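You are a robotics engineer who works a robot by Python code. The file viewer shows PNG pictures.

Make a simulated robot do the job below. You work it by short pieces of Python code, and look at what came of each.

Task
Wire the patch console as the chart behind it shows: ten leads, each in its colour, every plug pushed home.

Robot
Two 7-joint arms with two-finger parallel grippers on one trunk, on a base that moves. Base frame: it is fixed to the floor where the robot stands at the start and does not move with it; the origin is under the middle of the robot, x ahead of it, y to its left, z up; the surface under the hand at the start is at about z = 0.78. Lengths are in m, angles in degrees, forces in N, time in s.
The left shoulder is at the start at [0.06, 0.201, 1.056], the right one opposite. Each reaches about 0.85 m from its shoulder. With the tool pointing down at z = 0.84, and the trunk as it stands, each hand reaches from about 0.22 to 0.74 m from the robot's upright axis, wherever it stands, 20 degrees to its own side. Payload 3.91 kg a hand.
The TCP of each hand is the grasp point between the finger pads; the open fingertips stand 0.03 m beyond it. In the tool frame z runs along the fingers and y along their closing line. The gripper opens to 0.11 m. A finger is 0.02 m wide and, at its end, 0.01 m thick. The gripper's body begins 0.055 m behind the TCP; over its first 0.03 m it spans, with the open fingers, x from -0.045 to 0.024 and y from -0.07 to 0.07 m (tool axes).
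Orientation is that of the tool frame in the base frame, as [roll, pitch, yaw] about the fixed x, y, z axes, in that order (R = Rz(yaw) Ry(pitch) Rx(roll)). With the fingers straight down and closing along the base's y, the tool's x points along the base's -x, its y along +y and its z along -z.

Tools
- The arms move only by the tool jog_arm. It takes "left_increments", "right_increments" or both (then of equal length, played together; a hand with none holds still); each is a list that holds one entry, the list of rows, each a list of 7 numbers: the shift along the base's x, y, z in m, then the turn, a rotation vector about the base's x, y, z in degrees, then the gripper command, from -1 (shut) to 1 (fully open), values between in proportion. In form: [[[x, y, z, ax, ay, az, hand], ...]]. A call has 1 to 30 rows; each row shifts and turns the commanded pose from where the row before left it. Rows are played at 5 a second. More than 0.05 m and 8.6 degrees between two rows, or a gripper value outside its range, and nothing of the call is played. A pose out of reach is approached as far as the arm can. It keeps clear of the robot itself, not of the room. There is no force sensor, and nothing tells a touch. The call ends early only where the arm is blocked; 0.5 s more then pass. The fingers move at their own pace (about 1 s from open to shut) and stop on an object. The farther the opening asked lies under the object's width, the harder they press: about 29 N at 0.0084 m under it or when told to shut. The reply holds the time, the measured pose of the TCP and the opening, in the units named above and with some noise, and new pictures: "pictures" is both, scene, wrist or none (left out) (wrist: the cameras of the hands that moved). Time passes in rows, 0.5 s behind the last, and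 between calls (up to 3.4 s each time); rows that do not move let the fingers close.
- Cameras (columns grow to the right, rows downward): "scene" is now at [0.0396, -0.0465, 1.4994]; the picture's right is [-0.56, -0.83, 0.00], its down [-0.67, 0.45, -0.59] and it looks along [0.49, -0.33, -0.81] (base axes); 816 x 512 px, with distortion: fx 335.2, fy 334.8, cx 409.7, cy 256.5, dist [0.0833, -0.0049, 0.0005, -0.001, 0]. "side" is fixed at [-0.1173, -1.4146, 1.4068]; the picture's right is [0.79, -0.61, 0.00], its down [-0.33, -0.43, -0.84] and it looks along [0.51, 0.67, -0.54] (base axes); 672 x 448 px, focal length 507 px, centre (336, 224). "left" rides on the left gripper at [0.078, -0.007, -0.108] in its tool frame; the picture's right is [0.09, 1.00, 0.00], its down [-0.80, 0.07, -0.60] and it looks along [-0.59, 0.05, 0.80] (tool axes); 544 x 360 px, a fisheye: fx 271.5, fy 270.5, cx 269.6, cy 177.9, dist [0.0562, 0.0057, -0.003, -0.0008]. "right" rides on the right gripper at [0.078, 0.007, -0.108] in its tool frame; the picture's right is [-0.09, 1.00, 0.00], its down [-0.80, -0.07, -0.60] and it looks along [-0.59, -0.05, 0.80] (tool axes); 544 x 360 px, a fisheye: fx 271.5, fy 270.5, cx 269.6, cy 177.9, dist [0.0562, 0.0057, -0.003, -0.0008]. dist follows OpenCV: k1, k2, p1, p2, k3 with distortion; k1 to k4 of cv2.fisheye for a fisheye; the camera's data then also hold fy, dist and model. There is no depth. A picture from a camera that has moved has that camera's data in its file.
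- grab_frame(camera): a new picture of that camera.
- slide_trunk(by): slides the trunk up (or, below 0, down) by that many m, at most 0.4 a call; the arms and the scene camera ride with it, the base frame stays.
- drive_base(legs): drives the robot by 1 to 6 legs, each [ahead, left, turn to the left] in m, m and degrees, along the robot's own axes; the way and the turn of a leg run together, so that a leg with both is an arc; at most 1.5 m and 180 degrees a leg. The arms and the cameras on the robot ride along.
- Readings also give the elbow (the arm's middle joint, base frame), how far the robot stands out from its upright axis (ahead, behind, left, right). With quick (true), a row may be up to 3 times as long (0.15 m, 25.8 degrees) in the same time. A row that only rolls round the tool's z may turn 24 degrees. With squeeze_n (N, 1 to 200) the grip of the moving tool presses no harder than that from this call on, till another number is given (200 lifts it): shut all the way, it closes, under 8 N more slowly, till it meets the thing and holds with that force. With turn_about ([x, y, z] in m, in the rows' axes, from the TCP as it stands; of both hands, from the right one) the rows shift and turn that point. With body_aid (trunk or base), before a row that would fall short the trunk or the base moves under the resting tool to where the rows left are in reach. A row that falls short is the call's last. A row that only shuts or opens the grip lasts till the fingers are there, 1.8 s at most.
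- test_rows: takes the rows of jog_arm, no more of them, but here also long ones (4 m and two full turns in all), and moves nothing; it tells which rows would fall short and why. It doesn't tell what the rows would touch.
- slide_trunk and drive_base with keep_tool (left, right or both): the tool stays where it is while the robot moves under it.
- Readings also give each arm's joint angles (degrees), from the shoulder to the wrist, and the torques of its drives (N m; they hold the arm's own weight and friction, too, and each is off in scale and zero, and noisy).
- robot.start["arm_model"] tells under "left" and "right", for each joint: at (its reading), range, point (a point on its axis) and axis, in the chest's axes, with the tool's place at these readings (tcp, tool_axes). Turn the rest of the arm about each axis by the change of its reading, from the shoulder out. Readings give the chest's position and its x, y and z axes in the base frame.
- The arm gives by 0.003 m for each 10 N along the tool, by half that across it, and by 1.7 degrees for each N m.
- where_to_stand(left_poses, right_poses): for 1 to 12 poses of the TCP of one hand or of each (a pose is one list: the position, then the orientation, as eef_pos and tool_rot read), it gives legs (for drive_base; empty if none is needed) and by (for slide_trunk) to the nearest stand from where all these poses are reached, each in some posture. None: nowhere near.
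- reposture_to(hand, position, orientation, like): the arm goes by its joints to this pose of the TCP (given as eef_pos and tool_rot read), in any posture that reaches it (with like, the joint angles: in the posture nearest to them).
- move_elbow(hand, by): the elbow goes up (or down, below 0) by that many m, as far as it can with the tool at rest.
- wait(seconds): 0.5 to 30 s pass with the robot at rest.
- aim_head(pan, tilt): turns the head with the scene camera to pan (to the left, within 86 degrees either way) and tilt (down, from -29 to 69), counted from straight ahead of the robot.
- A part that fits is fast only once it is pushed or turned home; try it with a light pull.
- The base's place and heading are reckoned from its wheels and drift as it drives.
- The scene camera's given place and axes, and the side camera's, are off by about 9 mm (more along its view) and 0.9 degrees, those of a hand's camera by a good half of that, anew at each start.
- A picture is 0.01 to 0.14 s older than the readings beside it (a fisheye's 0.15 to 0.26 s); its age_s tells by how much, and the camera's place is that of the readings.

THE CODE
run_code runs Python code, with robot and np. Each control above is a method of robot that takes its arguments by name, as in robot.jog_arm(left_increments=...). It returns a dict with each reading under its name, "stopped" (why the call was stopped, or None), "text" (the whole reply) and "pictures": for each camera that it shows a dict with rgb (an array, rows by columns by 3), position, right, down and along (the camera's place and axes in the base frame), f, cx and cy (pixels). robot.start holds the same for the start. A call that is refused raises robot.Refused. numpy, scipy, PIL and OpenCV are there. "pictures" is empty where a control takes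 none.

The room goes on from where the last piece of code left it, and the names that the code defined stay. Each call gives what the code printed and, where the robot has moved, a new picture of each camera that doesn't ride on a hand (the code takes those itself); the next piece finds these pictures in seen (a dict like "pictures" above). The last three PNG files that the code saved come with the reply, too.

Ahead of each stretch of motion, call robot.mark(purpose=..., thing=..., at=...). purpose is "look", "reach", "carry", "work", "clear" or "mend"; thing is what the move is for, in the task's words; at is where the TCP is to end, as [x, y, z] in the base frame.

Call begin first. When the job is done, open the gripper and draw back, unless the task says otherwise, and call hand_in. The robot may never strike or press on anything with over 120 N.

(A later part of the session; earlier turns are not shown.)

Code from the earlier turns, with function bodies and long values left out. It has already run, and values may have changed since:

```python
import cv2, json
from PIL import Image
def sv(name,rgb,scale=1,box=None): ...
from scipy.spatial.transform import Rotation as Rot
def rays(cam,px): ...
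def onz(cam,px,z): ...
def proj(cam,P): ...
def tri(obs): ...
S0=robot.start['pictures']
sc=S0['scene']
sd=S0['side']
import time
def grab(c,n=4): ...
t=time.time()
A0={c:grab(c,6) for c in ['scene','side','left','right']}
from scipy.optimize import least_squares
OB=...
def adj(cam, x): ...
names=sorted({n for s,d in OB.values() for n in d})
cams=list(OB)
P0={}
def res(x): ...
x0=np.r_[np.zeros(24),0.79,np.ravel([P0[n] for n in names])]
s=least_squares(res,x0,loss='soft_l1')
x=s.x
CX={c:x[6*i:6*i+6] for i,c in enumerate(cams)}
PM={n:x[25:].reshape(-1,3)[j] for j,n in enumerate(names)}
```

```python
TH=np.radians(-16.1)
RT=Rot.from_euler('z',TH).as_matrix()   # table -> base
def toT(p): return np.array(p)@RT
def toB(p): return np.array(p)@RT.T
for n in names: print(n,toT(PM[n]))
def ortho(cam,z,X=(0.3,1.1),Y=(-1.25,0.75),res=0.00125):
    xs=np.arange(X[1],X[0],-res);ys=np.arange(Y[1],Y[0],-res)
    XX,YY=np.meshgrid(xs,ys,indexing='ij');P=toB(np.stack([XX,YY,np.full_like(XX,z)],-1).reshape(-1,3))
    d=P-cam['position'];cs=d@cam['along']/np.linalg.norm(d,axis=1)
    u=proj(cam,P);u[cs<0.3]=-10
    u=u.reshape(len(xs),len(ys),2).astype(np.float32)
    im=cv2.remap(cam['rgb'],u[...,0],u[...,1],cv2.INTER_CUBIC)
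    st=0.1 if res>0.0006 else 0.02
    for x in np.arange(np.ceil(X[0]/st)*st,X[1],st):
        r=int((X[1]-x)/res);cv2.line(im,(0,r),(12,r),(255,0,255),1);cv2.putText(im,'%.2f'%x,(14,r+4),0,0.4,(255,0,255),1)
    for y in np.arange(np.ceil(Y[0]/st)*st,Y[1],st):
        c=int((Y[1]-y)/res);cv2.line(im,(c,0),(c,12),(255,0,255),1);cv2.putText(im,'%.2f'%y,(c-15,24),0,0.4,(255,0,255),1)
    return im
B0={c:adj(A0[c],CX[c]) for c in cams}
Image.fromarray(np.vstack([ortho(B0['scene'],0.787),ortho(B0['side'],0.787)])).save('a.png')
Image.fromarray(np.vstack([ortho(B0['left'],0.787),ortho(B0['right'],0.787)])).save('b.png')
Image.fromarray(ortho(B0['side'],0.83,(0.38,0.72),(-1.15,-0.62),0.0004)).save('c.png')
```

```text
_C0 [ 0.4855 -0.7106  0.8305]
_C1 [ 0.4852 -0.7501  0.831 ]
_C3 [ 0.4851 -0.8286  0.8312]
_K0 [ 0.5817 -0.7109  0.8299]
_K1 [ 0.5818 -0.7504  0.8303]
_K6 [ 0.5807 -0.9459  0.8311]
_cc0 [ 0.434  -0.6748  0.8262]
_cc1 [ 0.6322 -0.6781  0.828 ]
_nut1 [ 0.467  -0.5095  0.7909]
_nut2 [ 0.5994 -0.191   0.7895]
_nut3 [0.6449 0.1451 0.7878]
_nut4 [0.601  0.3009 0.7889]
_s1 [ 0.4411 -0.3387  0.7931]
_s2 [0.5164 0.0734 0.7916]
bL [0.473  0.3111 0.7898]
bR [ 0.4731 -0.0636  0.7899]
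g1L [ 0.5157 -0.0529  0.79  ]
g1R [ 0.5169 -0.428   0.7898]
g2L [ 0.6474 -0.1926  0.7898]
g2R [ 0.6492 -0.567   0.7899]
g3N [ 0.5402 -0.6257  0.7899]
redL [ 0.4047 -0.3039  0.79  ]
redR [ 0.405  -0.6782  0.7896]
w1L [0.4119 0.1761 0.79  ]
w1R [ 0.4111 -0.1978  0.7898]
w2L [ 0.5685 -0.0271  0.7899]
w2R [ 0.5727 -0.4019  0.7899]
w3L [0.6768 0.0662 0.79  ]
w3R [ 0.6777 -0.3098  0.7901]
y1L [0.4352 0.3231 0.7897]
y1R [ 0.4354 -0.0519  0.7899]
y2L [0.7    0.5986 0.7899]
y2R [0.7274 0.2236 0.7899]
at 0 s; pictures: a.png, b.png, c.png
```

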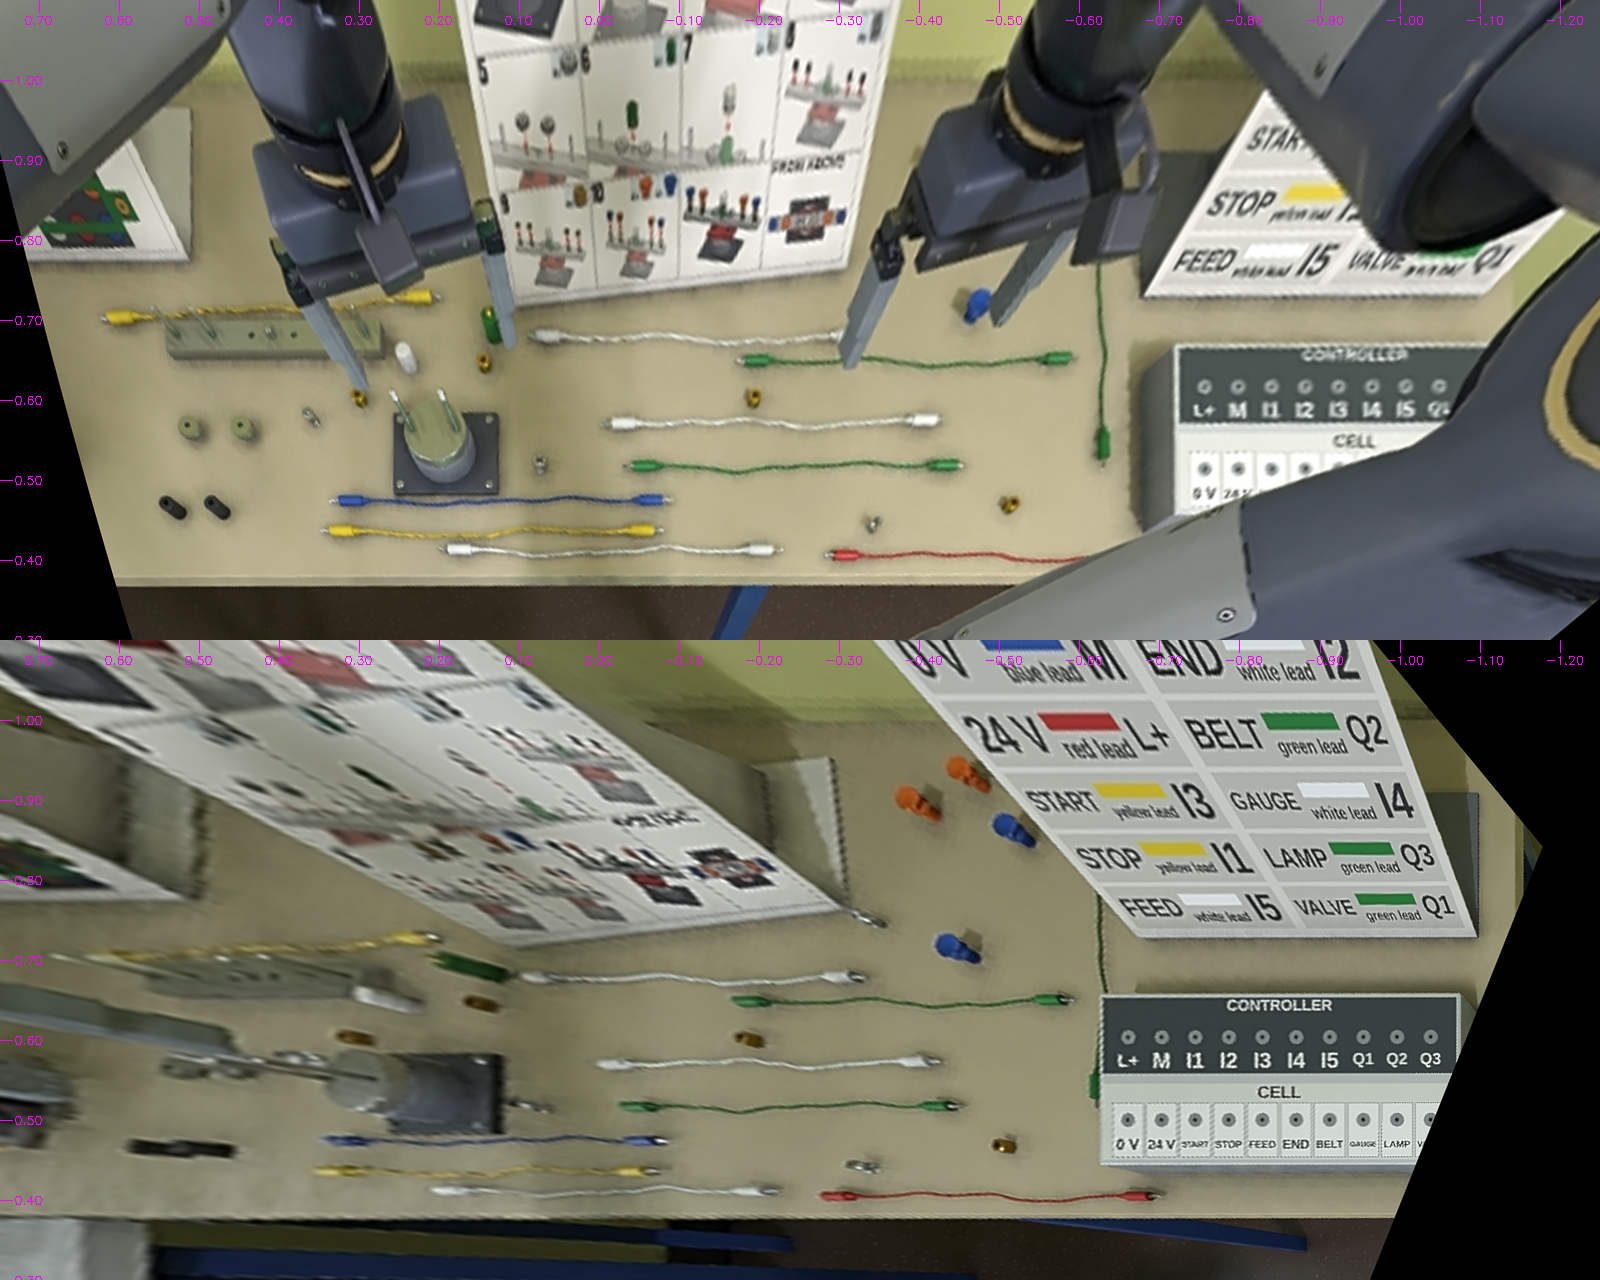

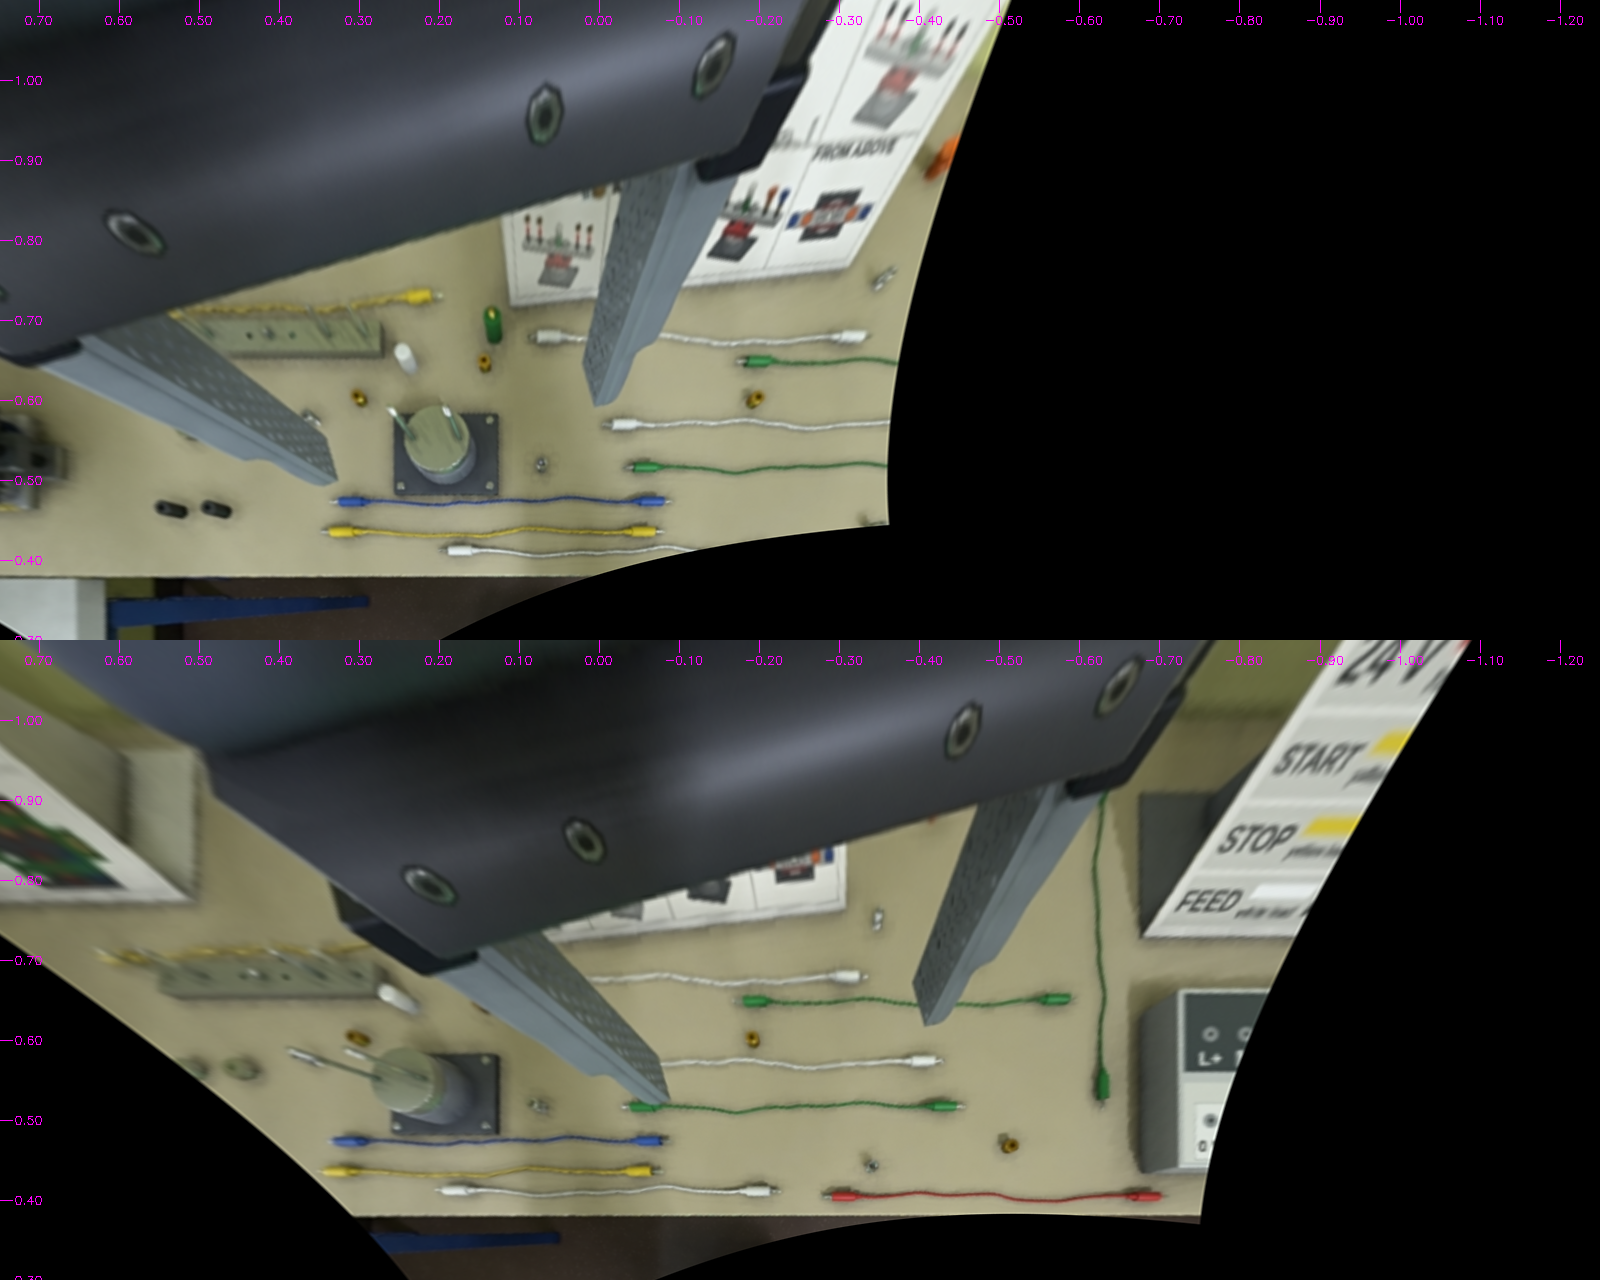

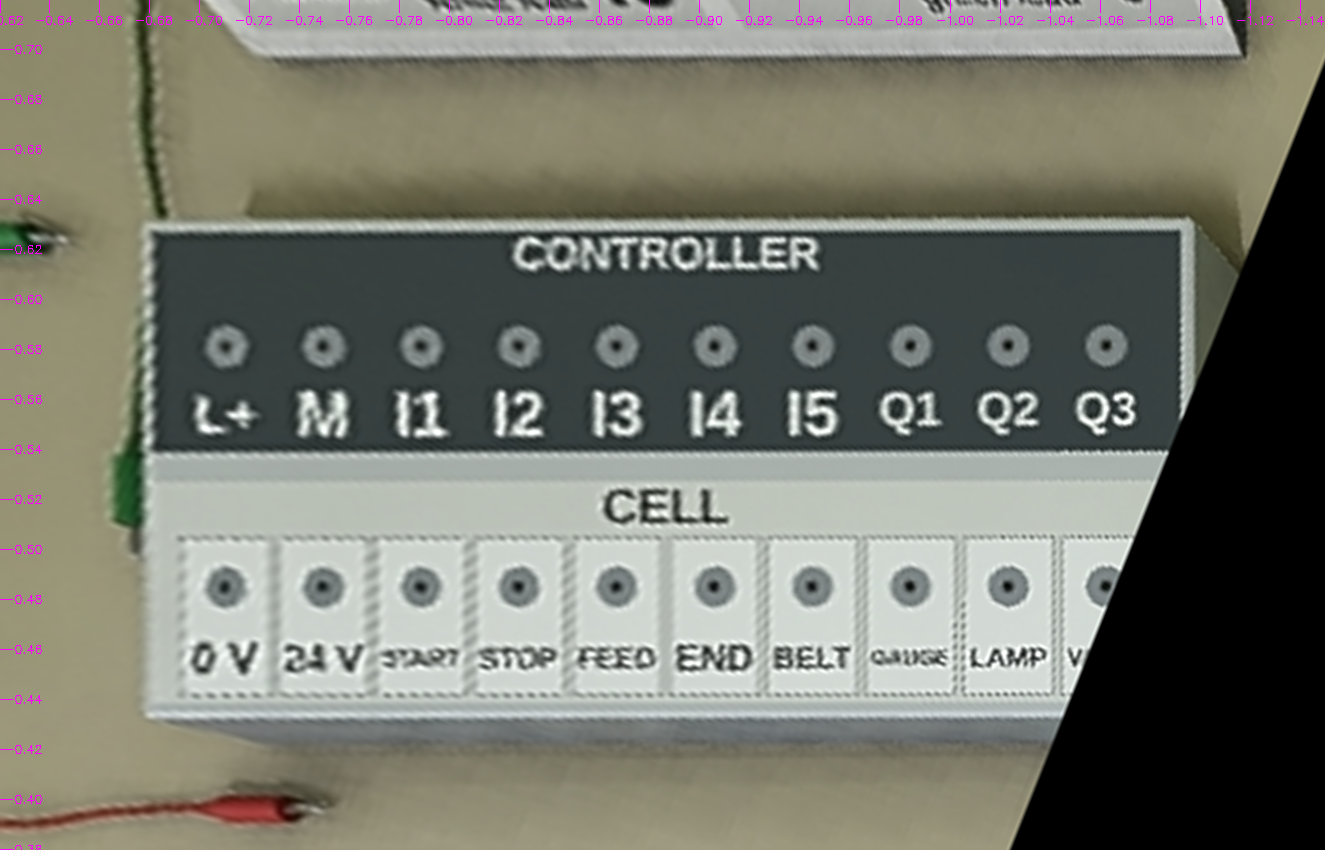

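```python
print('floor thing',toT(onz(B0['scene'],[(783,334),(740,297),(815,322)],0.0)))
print('base corners',toT(onz(B0['side'],[(490/2.5,830/2.5),(350/2.5,690/2.5),(130/2.5,1010/2.5),(440/2.5,880/2.5)],0.25)))
print('leg',toT(onz(B0['side'],[(635/2.5,983/2.5),(465/2.5,627/2.5)],0.0)))
for n,a,b in [('suction TR',(800,137),(1030,174)),('suction TL',(456,212),(835,90)),('suction BR',(846,368),(895,443)),('wiring BL',(1078,325),(1037,647))]:
    P,e=tri([(B0['scene'],np.array(a)/2),(B0['side'],np.array(b)/2.5)]);print(n,toT(P),e)
def ony(cam,px,Y):
    d=toT(rays(cam,px));p=toT(cam['position']);return p+d*((Y-p[1])/d[:,1:2])
print('wiring TL',ony(B0['side'],[(1241/2.5,317/2.5)],-0.682))
for n,a,b in [('post1',(449,553),(690,403)),('post2',(502,538),(779,433))]:
    pass
print('posts',[toT(tri([(B0['scene'],np.array(a)/2),(B0['left'],np.array(b)/2.5)])[0]) for a,b in [((449,553),(779,435)),((502,538),(690,404))]])
AM=robot.start['arm_model']
class Arm:
    def __init__(s,h):
        m=AM[h];s.h=h;s.q0=np.radians(m['at']);s.rng=np.radians(m['range']);s.p=np.array(m['point']);s.a=np.array(m['axis']);s.a/=np.linalg.norm(s.a,axis=1,keepdims=True)
        s.t=np.array(m['tcp']);U,_,Vt=np.linalg.svd(np.array(m['tool_axes']).T);s.R=U@Vt
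    def fk(s,q):
        R=np.eye(3);t=np.zeros(3);P=[];A=[]
        for i in range(7):
            P.append(R@s.p[i]+t);A.append(R@s.a[i])
            a=s.a[i];th=q[i]-s.q0[i];K=np.array([[0,-a[2],a[1]],[a[2],0,-a[0]],[-a[1],a[0],0]])
            Ri=np.eye(3)+np.sin(th)*K+(1-np.cos(th))*K@K;t=t+R@(s.p[i]-Ri@s.p[i]);R=R@Ri
        return R@s.t+t,R@s.R,np.array(P),np.array(A)
    def ik(s,p,R,q,it=80,null=0.05):
        q=q.copy();mid=s.rng.mean(1);hw=(s.rng[:,1]-s.rng[:,0])/2
        for k in range(it):
            t,Rc,P,A=s.fk(q);e=np.r_[p-t,0.3*Rot.from_matrix(R@Rc.T).as_rotvec()]
            J=np.vstack([np.cross(A,t-P).T,0.3*A.T]);Ji=J.T@np.linalg.inv(J@J.T+1e-4*np.eye(6))
            dq=Ji@e
            if k<it-10: dq+=(np.eye(7)-Ji@J)@(-null*((q-mid)/hw)**3/hw)
            n=np.abs(dq).max()
            if n>0.3:dq*=0.3/n
            q=np.clip(q+dq,s.rng[:,0],s.rng[:,1])
        return q,np.linalg.norm(e)
ARM={h:Arm(h) for h in('left','right')}
def Rtool(pin_az,tilt):
    # tool x (camera side) points to azimuth pin_az when upright; tilt>0 tips the fingers toward that azimuth
    a=np.radians(pin_az);t=np.radians(tilt);h=np.array([np.cos(a),np.sin(a),0]);dn=np.array([0,0,-1.])
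    z=h*np.sin(t)+dn*np.cos(t);x=h*np.cos(t)-dn*np.sin(t);return np.array([x,np.cross(z,x),z]).T
def tryik(h,pT,R,base,cz=1.055,q=None):
    a=ARM[h];q,e=a.ik(np.array(pT)-np.array([base[0],base[1],cz]),R,a.q0 if q is None else q)
    P=a.fk(q)[2]+np.array([base[0],base[1],cz])
    print(h,np.round(np.degrees(q)),'err %.4f'%e,'elbow',P[3].round(2),'wrist',P[5].round(2));return q
for X in (0.41,0.52,0.68):
    tryik('right',(X,-0.19,0.81),Rtool(-90,50),(-0.03,0));tryik('left',(X,0.19,0.81),Rtool(90,50),(-0.03,0))
    tryik('right',(X,-0.12,0.95),Rtool(-90,-40),(-0.03,0));tryik('left',(X,0.12,0.95),Rtool(90,-40),(-0.03,0))
for y in (-0.15,0,0.1):
    tryik('right',(0.465,y,0.87),Rtool(180,-40),(-0.03,0));tryik('left',(0.58,y+0.02,0.87),Rtool(90,-40),(-0.03,0))
```

```text
floor thing [[ 0.1344 -1.7636  0.    ]
 [ 0.3257 -1.7541  0.    ]
 [ 0.1406 -1.9331  0.    ]]
base corners [[ 0.2848 -0.1421  0.25  ]
 [ 0.1373  0.2226  0.25  ]
 [-0.1226 -0.2722  0.25  ]
 [ 0.2155 -0.205   0.25  ]]
leg [[ 0.4255 -0.2376  0.    ]
 [ 0.3229  0.689   0.    ]]
suction TR [ 0.9117 -0.2905  1.049 ] [[-0.1, -0.3], [-0.1, 0.3]]
suction TL [0.8686 0.1279 1.0476] [[0.0, 0.0], [0.0, -0.0]]
suction BR [ 0.7626 -0.3075  0.7868] [[-0.2, -0.7], [-0.5, 0.6]]
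wiring BL [ 0.7284 -0.679   0.7885] [[0.0, 0.1], [0.1, -0.1]]
wiring TL [[ 0.8733 -0.682   1.0524]]
posts [array([0.5301, 0.2187, 0.8842]), array([0.5256, 0.1647, 0.8918])]
right [-21.  67.  -5.  97. -65.  72. -18.] err 0.0000 elbow [ 0.32 -0.14  1.22] wrist [ 0.41 -0.03  0.94]
left [-29.  68. -14.  97. -57.  66. -22.] err 0.0000 elbow [0.3  0.1  1.23] wrist [0.41 0.03 0.94]
right [  17.   31.   16.  107.   17.   46. -105.] err 0.0000 elbow [ 0.19 -0.35  1.31] wrist [ 0.41 -0.25  1.11]
left [ 28.  34.  31. 107.   5.  44. -95.] err 0.0000 elbow [0.19 0.38 1.29] wrist [0.41 0.25 1.11]
right [-17.  75.  -7.  70. -62.  78. -36.] err 0.0000 elbow [ 0.34 -0.14  1.17] wrist [ 0.52 -0.03  0.94]
left [-22.  76. -15.  70. -54.  73. -39.] err 0.0000 elbow [0.33 0.11 1.18] wrist [0.52 0.03 0.94]
right [ 16.  46.  20.  80.   7.  57. -95.] err 0.0000 elbow [ 0.26 -0.34  1.25] wrist [ 0.52 -0.25  1.11]
left [ 22.  48.  31.  80.  -3.  56. -88.] err 0.0000 elbow [0.26 0.37 1.24] wrist [0.52 0.25 1.11]
right [ -9. 117.  -5.   2. -65. 101. -89.] err 0.2288 elbow [ 0.33 -0.1   0.93] wrist [ 0.6  -0.01  0.81]
left [ -6. 116. -18.   2. -54. 105. -88.] err 0.2437 elbow [0.33 0.12 0.93] wrist [0.6  0.04 0.8 ]
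right [  2.  87.  20.   2.  -0. 100. -91.] err 0.0667 elbow [ 0.37 -0.22  1.07] wrist [ 0.68 -0.22  1.07]
left [  1.  87.  27.   2.  -7.  99. -91.] err 0.0644 elbow [0.37 0.22 1.07] wrist [0.68 0.22 1.08]
right [-53.  62. -58. 123. -34. -26.  59.] err 0.0000 elbow [ 0.21 -0.03  1.29] wrist [ 0.33 -0.15  1.03]
left [ -5.  79.  34.  51. -18.  50. -68.] err 0.0000 elbow [0.36 0.2  1.12] wrist [0.58 0.   1.03]
right [ -33.   53.   -4.  112. -111.   34.  131.] err 0.0000 elbow [ 0.25 -0.13  1.3 ] wrist [ 0.33 -0.    1.03]
left [ 12.  69.  34.  63. -15.  52. -80.] err 0.0000 elbow [0.34 0.31 1.14] wrist [0.58 0.15 1.03]
right [-47.  62.  -7.  98. -88.  33. 119.] err 0.0000 elbow [ 0.23 -0.05  1.28] wrist [0.33 0.1  1.03]
left [ 22.  65.  33.  63. -12.  59. -90.] err 0.0000 elbow [0.31 0.36 1.15] wrist [0.58 0.25 1.03]
at 0 s; pictures: none, as the robot has not moved
```

```python
def tryik(h,pT,R,base,cz=1.055,q=None,pr=True):
    a=ARM[h];Rb=Rot.from_euler('z',base[2] if len(base)>2 else 0,degrees=True).as_matrix();o=np.array([base[0],base[1],cz])
    q,e=a.ik(Rb.T@(np.array(pT)-o),Rb.T@R,a.q0 if q is None else q,null=0.0)
    P=a.fk(q)[2]@Rb.T+o
    if pr:print(h,np.round(np.degrees(q)),'err %.4f'%e,'elbow',P[3].round(2),'wrist',P[5].round(2))
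    return q
for cz in (0.95,0.85):
  for base in [(0,0,0),(0,0.2,-20),(0.04,0.25,-20)]:
    print(cz,base)
    tryik('right',(0.465,0,0.87),Rtool(180,-40),base,cz);tryik('right',(0.465,0,0.87),Rtool(-165,-40),base,cz);tryik('left',(0.58,0.02,0.87),Rtool(90,-40),base,cz)
for cz in (0.95,0.85):
  print(cz)
  for X,bx in ((0.41,0.0),(0.52,0),(0.57,0),(0.65,0.06),(0.68,0.06)):
    tryik('right',(X,-0.17,0.81),Rtool(-90,50),(bx,0),cz);tryik('left',(X,0.17,0.81),Rtool(90,50),(bx,0),cz)
sv('a.png',A0['left']['rgb'],6,(60,110,260,290))
sv('b.png',A0['side']['rgb'],6,(150,0,290,110))
sv('c.png',A0['scene']['rgb'],6,(140,130,300,290))
```

```text
0.95 (0, 0, 0)
right [-32.  36.   8. 115. -88.  41. 106.] err 0.0000 elbow [ 0.23 -0.2   1.24] wrist [ 0.33 -0.    1.03]
right [-33.  32.  -0. 118. -92.  25.  97.] err 0.0000 elbow [ 0.21 -0.21  1.25] wrist [ 0.34 -0.03  1.03]
left [  9.  54.  32.  71.  -7.  56. -76.] err 0.0000 elbow [0.33 0.31 1.12] wrist [0.58 0.15 1.03]
0.95 (0, 0.2, -20)
right [-39.  33. -19. 114. -78.   8.  75.] err 0.0000 elbow [ 0.13 -0.04  1.26] wrist [ 0.33 -0.    1.03]
right [-21.  31.  -2. 113. -42.   6.  19.] err 0.0000 elbow [ 0.12 -0.1   1.24] wrist [ 0.34 -0.03  1.03]
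left [  8.  51.  29.  76.  -9.  41. -59.] err 0.0000 elbow [0.4  0.38 1.14] wrist [0.58 0.15 1.03]
0.95 (0.04, 0.25, -20)
right [-45.  29. -35. 121. -73.  -2.  65.] err 0.0000 elbow [0.14 0.01 1.27] wrist [ 0.33 -0.    1.03]
right [ -7.  24.   4. 119. -26.   5.  -6.] err 0.0000 elbow [ 0.12 -0.09  1.25] wrist [ 0.34 -0.03  1.03]
left [  2.  52.  28.  79. -13.  36. -50.] err 0.0000 elbow [0.44 0.4  1.14] wrist [0.58 0.15 1.03]
0.85 (0, 0, 0)
right [-26.  26.  21. 108. -70.  52.  84.] err 0.0000 elbow [ 0.19 -0.24  1.16] wrist [ 0.33 -0.    1.03]
right [-22.  22.  19. 111. -65.  39.  66.] err 0.0000 elbow [ 0.17 -0.26  1.16] wrist [ 0.34 -0.03  1.03]
left [  2.  47.  27.  63.  -0.  68. -73.] err 0.0000 elbow [0.3  0.29 1.07] wrist [0.58 0.15 1.03]
0.85 (0, 0.2, -20)
right [-19.  22.  12. 107. -54.  31.  45.] err 0.0000 elbow [ 0.07 -0.11  1.16] wrist [ 0.33 -0.    1.03]
right [-12.  21.  15. 105. -32.  26.   9.] err 0.0000 elbow [ 0.07 -0.13  1.16] wrist [ 0.34 -0.03  1.03]
left [  1.  43.  24.  69.  -2.  53. -57.] err 0.0000 elbow [0.37 0.38 1.08] wrist [0.58 0.15 1.03]
0.85 (0.04, 0.25, -20)
right [-11.  13.  12. 114. -47.  27.  33.] err 0.0000 elbow [ 0.06 -0.08  1.16] wrist [ 0.33 -0.    1.03]
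right [ -5.  13.  13. 112. -17.  25. -10.] err 0.0000 elbow [ 0.06 -0.08  1.16] wrist [ 0.34 -0.03  1.03]
left [ -5.  44.  24.  72.  -6.  48. -49.] err 0.0000 elbow [0.4  0.4  1.09] wrist [0.58 0.15 1.03]
0.95
right [-17.  52.  12. 104. -64.  89. -18.] err 0.0000 elbow [ 0.31 -0.2   1.17] wrist [ 0.41 -0.01  0.94]
left [-30.  51.  -4. 104. -56.  80. -23.] err 0.0000 elbow [0.29 0.15 1.19] wrist [0.41 0.01 0.94]
right [-15.  61.   8.  80. -67.  92. -35.] err 0.0000 elbow [ 0.34 -0.18  1.13] wrist [ 0.52 -0.01  0.94]
left [-25.  61.  -6.  80. -57.  84. -39.] err 0.0000 elbow [0.33 0.14 1.15] wrist [0.52 0.01 0.94]
right [-15.  66.   7.  66. -68.  93. -43.] err 0.0000 elbow [ 0.36 -0.17  1.11] wrist [ 0.57 -0.01  0.94]
left [-23.  66.  -7.  66. -57.  87. -46.] err 0.0000 elbow [0.34 0.14 1.12] wrist [0.57 0.01 0.94]
right [-15.  69.   6.  60. -68.  94. -47.] err 0.0000 elbow [ 0.42 -0.17  1.09] wrist [ 0.65 -0.01  0.94]
left [-22.  69.  -8.  60. -57.  88. -50.] err 0.0000 elbow [0.41 0.13 1.1 ] wrist [0.65 0.01 0.94]
right [-15.  74.   5.  49. -69.  95. -53.] err 0.0000 elbow [ 0.43 -0.15  1.07] wrist [ 0.68 -0.01  0.94]
left [-21.  74.  -9.  49. -57.  90. -56.] err 0.0000 elbow [0.42 0.13 1.08] wrist [0.68 0.01 0.94]
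0.85
right [-17.  40.  18. 102. -60. 100. -28.] err 0.0000 elbow [ 0.27 -0.23  1.12] wrist [ 0.41 -0.01  0.94]
left [-31.  39.  -0. 102. -54.  92. -33.] err 0.0000 elbow [0.24 0.19 1.13] wrist [0.41 0.01 0.94]
right [-16.  51.  13.  78. -67. 101. -43.] err 0.0000 elbow [ 0.31 -0.2   1.07] wrist [ 0.52 -0.01  0.94]
left [-26.  51.  -3.  78. -57.  94. -47.] err 0.0000 elbow [0.29 0.17 1.09] wrist [0.52 0.01 0.94]
right [-16.  58.  11.  64. -69. 102. -51.] err 0.0000 elbow [ 0.33 -0.19  1.05] wrist [ 0.57 -0.01  0.94]
left [-25.  58.  -5.  63. -58.  95. -54.] err 0.0000 elbow [0.32 0.15 1.06] wrist [0.57 0.01 0.94]
right [-17.  61.  10.  57. -69. 102. -55.] err 0.0000 elbow [ 0.4  -0.18  1.03] wrist [ 0.65 -0.01  0.94]
left [-24.  61.  -6.  57. -58.  96. -58.] err 0.0000 elbow [0.39 0.15 1.05] wrist [0.65 0.01 0.94]
right [-17.  66.   8.  46. -70. 103. -61.] err 0.0000 elbow [ 0.41 -0.16  1.01] wrist [ 0.68 -0.01  0.94]
left [-23.  66.  -7.  45. -58.  98. -64.] err 0.0000 elbow [0.4  0.13 1.02] wrist [0.68 0.01 0.94]
at 0 s; pictures: a.png, b.png, c.png
```

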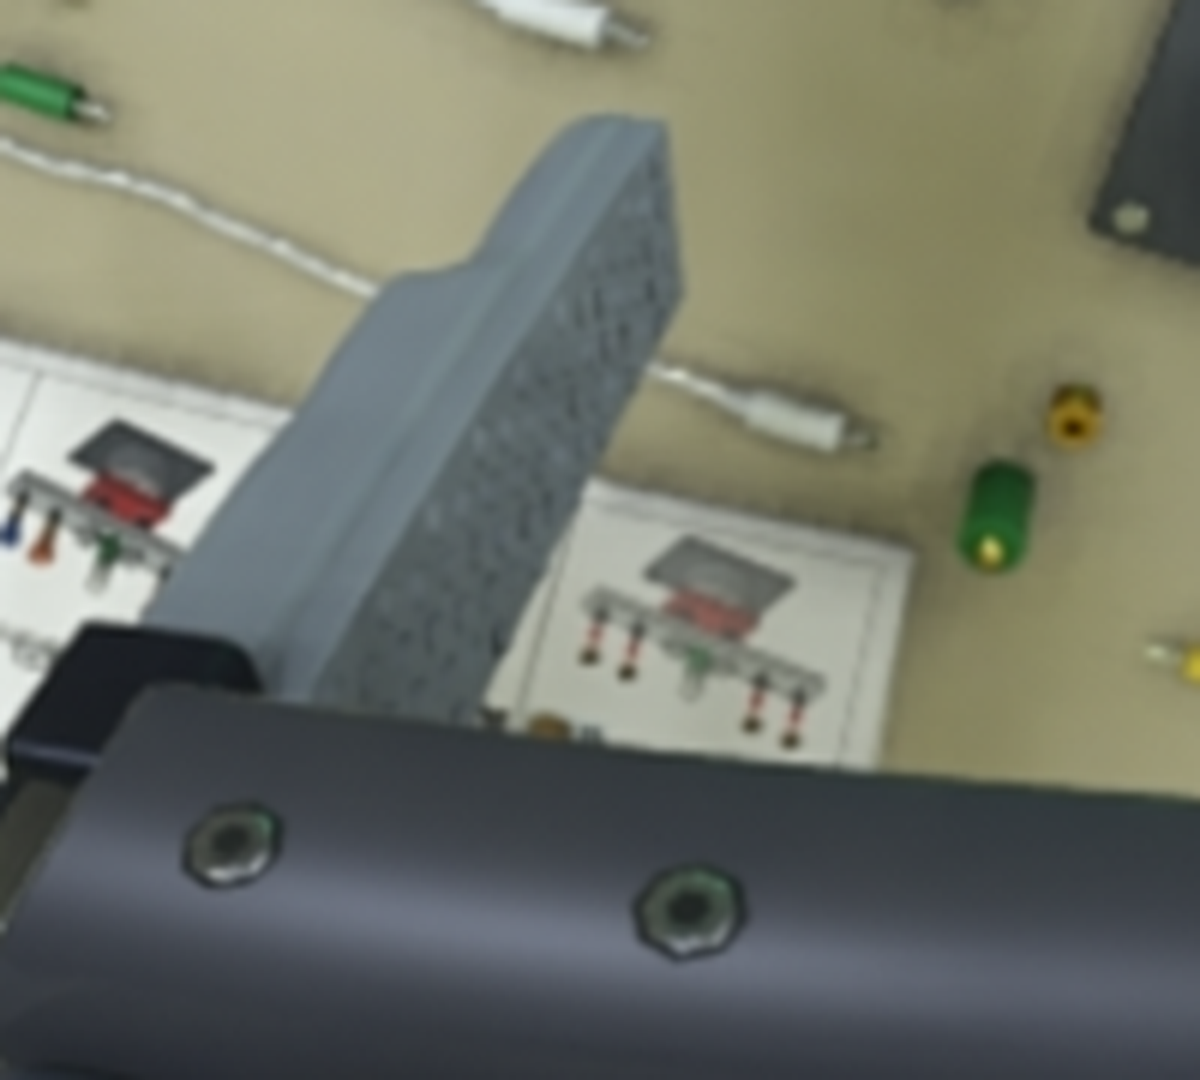

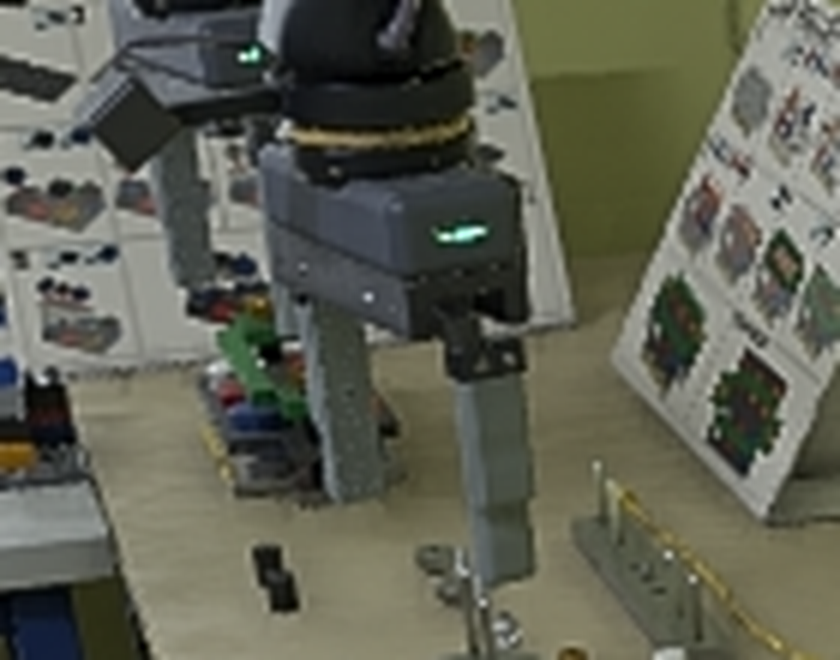

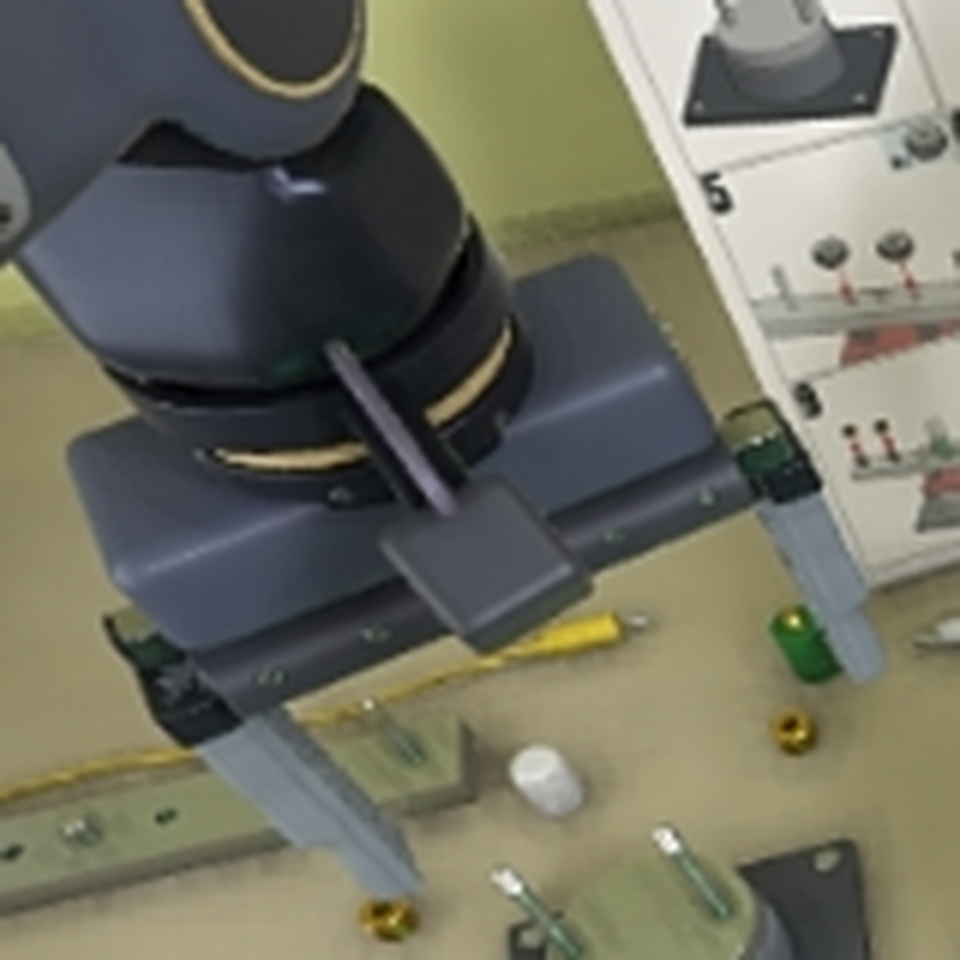

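```python
def Rrpy(r): return Rot.from_euler('xyz',r,degrees=True).as_matrix()
def crop(rgb,c,half,s,marks=(),lines=(),gain=1.0,gamma=1.0):
    hx,hy=(half,half) if np.isscalar(half) else half
    x0=int(round(c[0]))-hx;y0=int(round(c[1]))-hy
    M=np.array([[1/s,0,x0-0.5+0.5/s],[0,1/s,y0-0.5+0.5/s]])
    im=cv2.warpAffine(rgb,M,(int(2*hx*s),int(2*hy*s)),flags=cv2.INTER_CUBIC|cv2.WARP_INVERSE_MAP)
    im=np.clip(255*(im/255.)**gamma*gain,0,255).astype(np.uint8)
    f=lambda p:(int(round(((p[0]-x0+0.5)*s-0.5)*16)),int(round(((p[1]-y0+0.5)*s-0.5)*16)))
    st=10 if hx<=60 else 50
    for x in range((x0//st+1)*st,x0+2*hx,st):
        u=f((x,0))[0]//16;cv2.line(im,(u,0),(u,8),(255,0,255),1);cv2.putText(im,str(x),(u-12,20),0,0.38,(255,0,255),1)
    for y in range((y0//st+1)*st,y0+2*hy,st):
        v=f((0,y))[1]//16;cv2.line(im,(0,v),(8,v),(255,0,255),1);cv2.putText(im,str(y),(10,v+4),0,0.38,(255,0,255),1)
    for p in marks: cv2.circle(im,f(p),32,(255,0,0),-1,cv2.LINE_AA,4)
    for L in lines:
        for a,b in zip(L[:-1],L[1:]): cv2.line(im,f(a),f(b),(255,0,255),1,cv2.LINE_AA,4)
    return im
def save(n,im): Image.fromarray(im).save(n)
ims=[]
for h in('left','right'):
    p=np.array(robot.start[h+'_eef_pos']);R=Rrpy(robot.start[h+'_tool_rot']);c=A0[h]
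    print(h,R.T@(c['position']-p),R.T@c['right'],R.T@c['down'],R.T@c['along'])
    row=[]
    for sy in(-1,1):
        L=np.array([[0.01,sy*.055,-0.04],[0.01,sy*.055,-0.005],[0.01,sy*.055,0.03],[-0.01,sy*.055,0.03],[-0.01,sy*.055,-0.005],[-0.01,sy*.055,-0.04]])@R.T+p
        u=proj(c,L);print(u[2],u[3],proj(B0[h],L)[2:4].ravel());row.append(crop(c['rgb'],u[3]+[sy*15,15],50,7,lines=[u],gamma=0.8))
    ims.append(np.hstack(row))
save('a.png',np.vstack(ims))
```

```text
left [ 0.0789 -0.0068 -0.1074] [ 0.0884  0.9961 -0.0015] [-0.8001  0.0701 -0.5957] [-0.5933  0.0539  0.8032]
[174.7613 125.5512] [177.9058 154.9481] [176.1415 128.8458 179.0751 158.5187]
[362.9721 140.2218] [354.4752 167.8155] [366.6532 145.18   357.5962 172.7816]
right [ 0.0782  0.0073 -0.1077] [-0.0879  0.9961  0.0014] [-0.8003 -0.0699 -0.5956] [-0.5932 -0.0535  0.8032]
[175.1981 139.0595] [183.718  166.7298] [175.667  135.8151 183.9547 163.2931]
[363.4932 124.3379] [360.4114 153.8447] [360.9702 121.4646 358.2189 150.8565]
at 0 s; pictures: a.png
```

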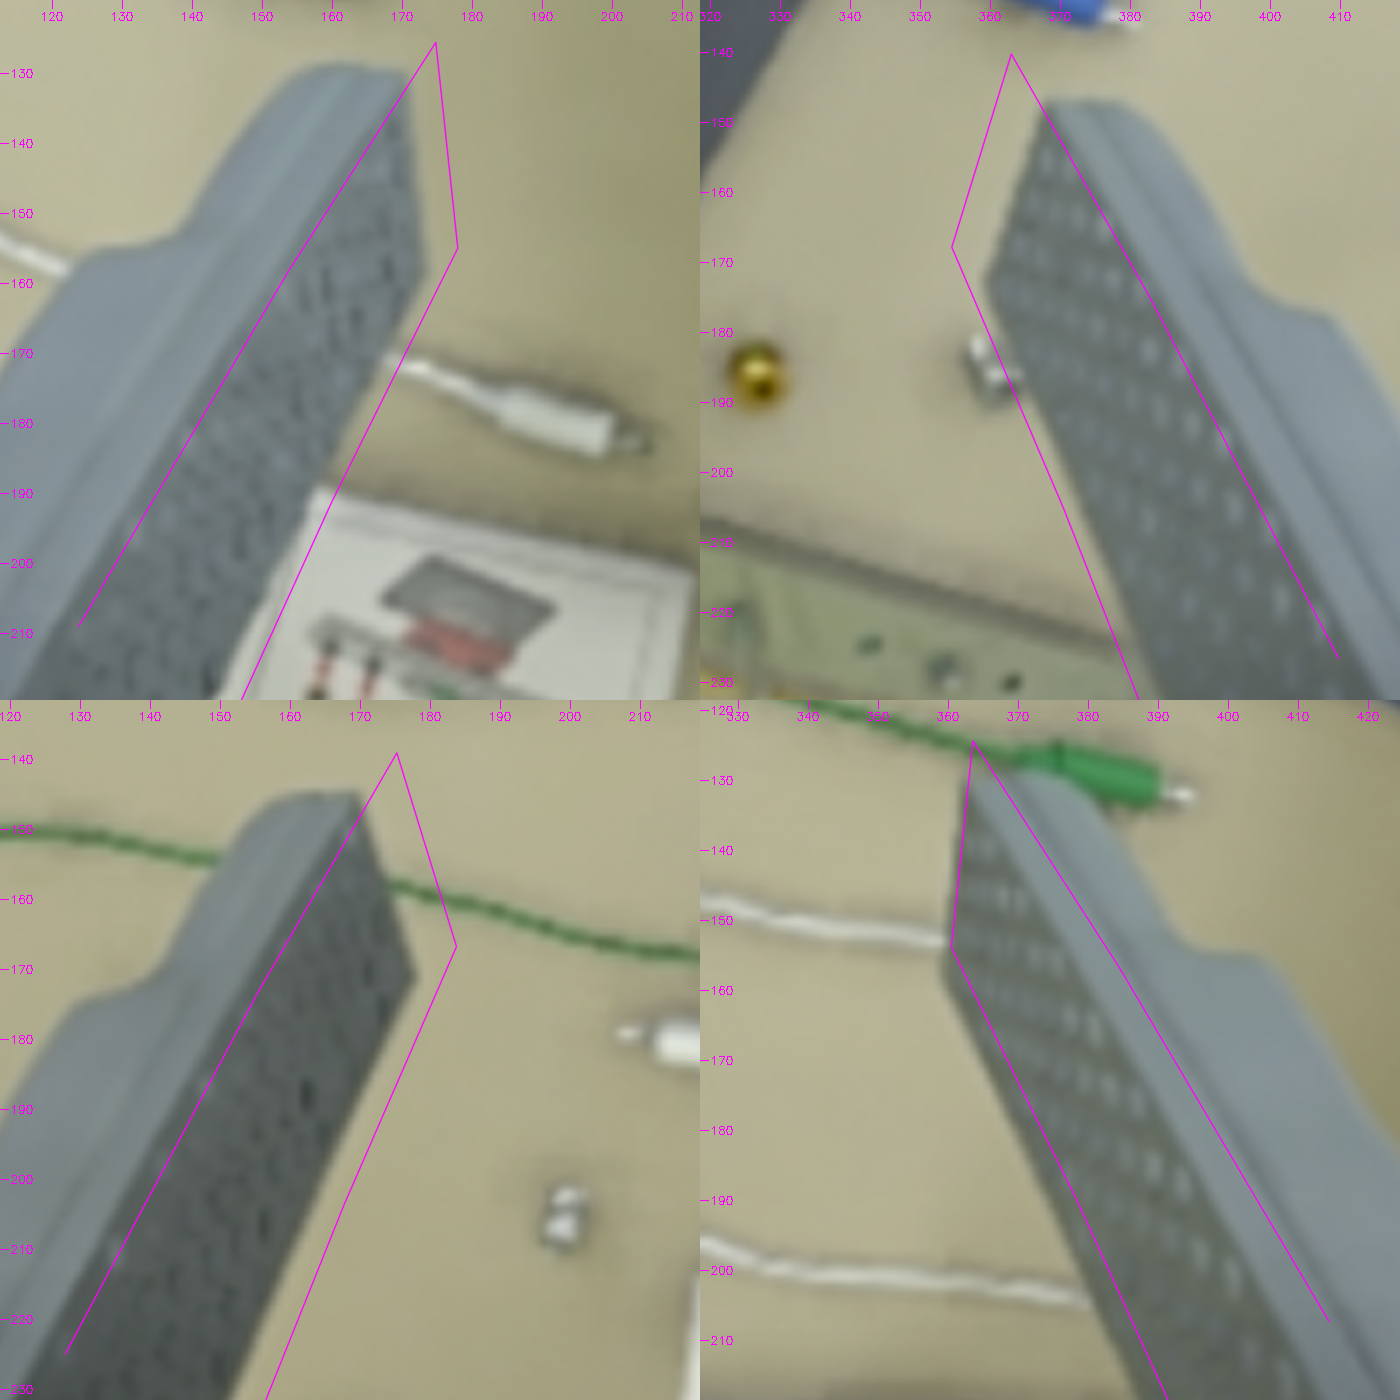

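```python
LAST=dict(robot.start)
GT=dict(th=TH,t=np.zeros(3))      # table frame -> odometry frame, mended from pictures
def Rz(a): c,s=np.cos(a),np.sin(a);return np.array([[c,-s,0],[s,c,0],[0,0,1]])
def T2B(p): return np.array(p,float)@Rz(GT['th']).T+GT['t']
def B2T(p): return (np.array(p,float)-GT['t'])@Rz(GT['th'])
def RB(R): return Rz(GT['th'])@R
def upd(r):
    global LAST
    LAST={**LAST,**{k:v for k,v in r.items() if k!='pictures'}}
    if r.get('stopped'): print('STOPPED:',r['stopped'])
    return r
def meas(h): return np.array(LAST[h+'_eef_pos']),Rrpy(LAST[h+'_tool_rot'])
CMD={h:list(meas(h))+[1.0] for h in('left','right')}
def resync(hs=('left','right')):
    for h in hs: CMD[h][0],CMD[h][1]=meas(h)
def gcmd(w): return float(np.clip(2*w/0.11-1,-1,1))
def show():
    for h in('left','right'):
        p,R=meas(h);print(h,'T',B2T(p),'dev mm',np.round(((p-CMD[h][0])@Rz(GT['th']))*1000,1),'deg',np.round(np.degrees(Rot.from_matrix(R@CMD[h][1].T).as_rotvec())@Rz(GT['th']),2),'gap',LAST[h+'_finger_gap'],'q',LAST[h+'_joint angles'])
    b=LAST['robot x, y, heading'];print('t',LAST['time'],'base T',B2T([b[0],b[1],0])[:2],round(b[2]-np.degrees(GT['th']),2),'chest z',LAST['chest position'][2])
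def leg_to(X,Y,hd=0):
    b=LAST['robot x, y, heading'];d=(T2B([X,Y,0])-np.array([b[0],b[1],0]))@Rz(np.radians(b[2]));th=np.radians(hd-b[2])+GT['th']
    V=np.eye(2) if abs(th)<1e-5 else np.array([[np.sin(th),-(1-np.cos(th))],[1-np.cos(th),np.sin(th)]])/th
    a=np.linalg.solve(V,d[:2]);return [float(a[0]),float(a[1]),float(np.degrees(th))]
def drive(X,Y,hd=0,**k):
    r=upd(robot.drive_base(legs=[leg_to(X,Y,hd)],**k));resync();return r
def plan(W,v=0.04,w=7.5,blend=2.0,minr=0.5):
    hs=list(W);n=len(W[hs[0]]);v=np.broadcast_to(v,n);w=np.broadcast_to(w,n);minr=np.broadcast_to(minr,n)
    K={}
    for h in hs:
        L=[tuple(CMD[h])]
        for wp in W[h]:
            wp=wp or (None,None,None);L.append(tuple(L[-1][i] if wp[i] is None else wp[i] for i in range(3)))
        K[h]=L
    dur=[max([minr[i]]+[max(np.linalg.norm(K[h][i+1][0]-K[h][i][0])/v[i],np.degrees(Rot.from_matrix(K[h][i+1][1]@K[h][i][1].T).magnitude())/w[i]) for h in hs]) for i in range(n)]
    T=np.r_[0,np.cumsum(dur)];N=int(np.ceil(T[-1]+blend-1e-6));T=T*(N-blend)/T[-1]
    from scipy.spatial.transform import Slerp
    out={};poses={}
    for h in hs:
        P=np.array([k[0] for k in K[h]]);S=Slerp(T,Rot.from_matrix(np.array([k[1] for k in K[h]])));G=[k[2] for k in K[h]]
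        p0,R0=K[h][0][:2];rows=[];ps=[]
        for j in range(1,N+1):
            ts=np.clip(np.linspace(j-blend,j,21),0,T[-1])
            p=np.array([np.interp(ts,T,P[:,i]).mean() for i in range(3)]);R=S(ts).mean().as_matrix();g=float(np.interp(min(j,T[-1]),T,G))
            rows.append([float(a) for a in np.r_[p-p0,np.degrees(Rot.from_matrix(R@R0.T).as_rotvec()),g]]);p0,R0=p,R;ps.append((p,R,g))
        out[h]=rows;poses[h]=ps
    return out,poses
def play(pl,**k):
    rows,poses=pl;N=len(next(iter(rows.values())));k.setdefault('pictures','none')
    nc=int(np.ceil(N/30));sz=int(np.ceil(N/nc))
    for a in range(0,N,sz):
        r=upd(robot.jog_arm(**{h+'_increments':[rows[h][a:a+sz]] for h in rows},**k))
        for h in rows: CMD[h]=list(poses[h][min(a+sz,N)-1])
        if r.get('stopped'): print(r['text']);resync(list(rows));break
    return r
def test(pl):
    rows=pl[0];r=robot.test_rows(**{h+'_increments':[rows[h][:30]] for h in rows});print(len(next(iter(rows.values()))),'rows:',r['text']);return r
def WP(pT,az,tilt,gap=None): return (T2B(pT),RB(Rtool(az,tilt)),None if gap is None else gcmd(gap))
robot.mark(purpose='reach',thing='green lead',at=[float(a) for a in T2B([0.517,-0.428,0.80])])
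r=drive(0.0,-0.24);print(r['text'])
r=upd(robot.slide_trunk(by=-0.14));resync();print(r['text']);show()
```

```text
time: 2.1
left_eef_pos: [0.3611, -0.3613, 1.0735]
left_tool_rot: [179.9, 0.0, 164.4]
left_finger_gap: 0.11
left_joint angles: [-38.5, 34.4, -5.3, 82.4, -14.1, 75.3, 38.8]
left_joint torques: [-3.95, -13.04, 1.9, -6.65, -0.16, -0.02, 0.07]
left_elbow: [0.1823, -0.1172, 1.3591]
right_eef_pos: [0.1725, -0.6916, 1.0749]
right_tool_rot: [179.9, -0.1, 164.4]
right_finger_gap: 0.11
right_joint angles: [12.2, -0.1, -3.7, 102.6, -20.1, 72.9, -10.8]
right_joint torques: [-1.18, -7.62, 3.09, -6.4, 0.07, -0.02, -0.01]
right_elbow: [-0.0947, -0.557, 1.3732]
trunk travel left (down, up): [-0.5, 0.09]
robot x, y, heading: [-0.0725, -0.2382, -15.7]
stands out: [0.499, 0.287, 0.297, 0.444]
chest position: [-0.0663, -0.2387, 1.0565]
chest axes: [[0.9631, -0.2692, -0.0014], [0.2692, 0.9631, 0.0012], [0.0011, -0.0015, 1.0]]
head pan, tilt: [-33.9, 53.6]
time: 4.4
left_eef_pos: [0.3605, -0.3627, 0.9342]
left_tool_rot: [179.9, 0.0, 164.4]
left_finger_gap: 0.11
left_joint angles: [-38.3, 34.4, -5.1, 82.3, -14.2, 75.2, 38.9]
left_joint torques: [-3.46, -12.83, 2.09, -6.12, -0.1, -0.1, 0.01]
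left_elbow: [0.1849, -0.1154, 1.2168]
right_eef_pos: [0.1738, -0.6917, 0.9348]
right_tool_rot: [179.9, -0.1, 164.4]
right_finger_gap: 0.11
right_joint angles: [16.1, 0.0, 0.2, 102.5, -20.1, 72.8, -10.7]
right_joint torques: [-0.86, -7.78, 2.71, -5.96, -0.01, -0.09, 0.01]
right_elbow: [-0.0962, -0.5579, 1.2323]
trunk travel left (down, up): [-0.36, 0.23]
robot x, y, heading: [-0.0724, -0.2381, -15.7]
stands out: [0.499, 0.287, 0.298, 0.443]
chest position: [-0.066, -0.237, 0.9157]
chest axes: [[0.9632, -0.2689, -0.0014], [0.2689, 0.9632, 0.0009], [0.0012, -0.0012, 1.0]]
head pan, tilt: [-33.9, 53.6]
left T [ 0.4469 -0.2485  0.9342] dev mm [0. 0. 0.] deg [0. 0. 0.] gap 0.11 q [-38.3, 34.4, -5.1, 82.3, -14.2, 75.2, 38.9]
right T [ 0.3588 -0.6164  0.9348] dev mm [0. 0. 0.] deg [0. 0. 0.] gap 0.11 q [16.1, 0.0, 0.2, 102.5, -20.1, 72.8, -10.7]
t 4.4 base T [-0.0035 -0.2488] 0.4 chest z 0.9157
at 4 s; pictures: scene, side
```

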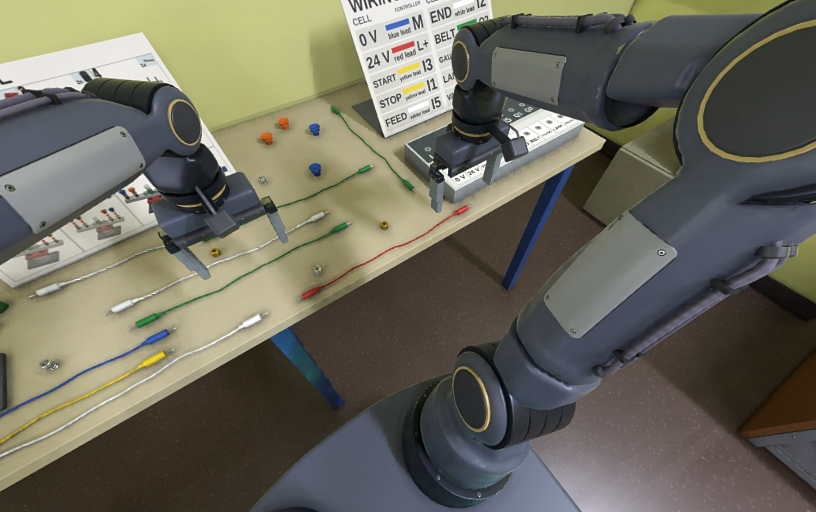

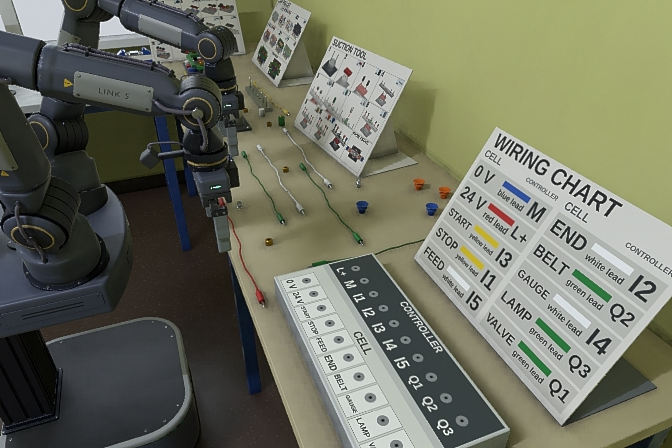

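```python
VIEWS=[]
def view(c,n=3):
    cam=grab(c,n);cam['name']=c;cam['time']=LAST['time'];cam['GT']=dict(GT);cam['stand']=STAND
    if c in('left','right'):
        cam['p'],cam['R']=meas(c);cam['cmd']=list(CMD[c]);cam['gap']=LAST[c+'_finger_gap']
    cam['id']=len(VIEWS);VIEWS.append(cam);return cam
STAND=1
V1={c:view(c) for c in('left','right','scene')}
for h in('left','right'):
    c=V1[h];print(h,c['R'].T@(c['position']-c['p']),c['R'].T@c['right'],c['R'].T@c['down'],c['R'].T@c['along'])
save('a.png',cv2.resize(V1['left']['rgb'],None,fx=2.5,fy=2.5,interpolation=cv2.INTER_CUBIC))
save('b.png',cv2.resize(V1['right']['rgb'],None,fx=2.5,fy=2.5,interpolation=cv2.INTER_CUBIC))
pl=plan({'right':[WP([0.517,-0.44,0.90],-90,12,0.04)],'left':[WP([0.516,-0.03,0.90],90,0,0.04)]},blend=3)
test(pl)
```

```text
left [ 0.0782 -0.0056 -0.1074] [0.0876 0.9961 0.0004] [-0.8021  0.0708 -0.5931] [-0.5908  0.0516  0.8052]
right [ 0.0789  0.0067 -0.1092] [-0.0869  0.9962  0.0008] [-0.8004 -0.0692 -0.5956] [-0.5932 -0.0523  0.8034]
16 rows: every row is in reach
at 4 s; pictures: scene, side, a.png, b.png
```

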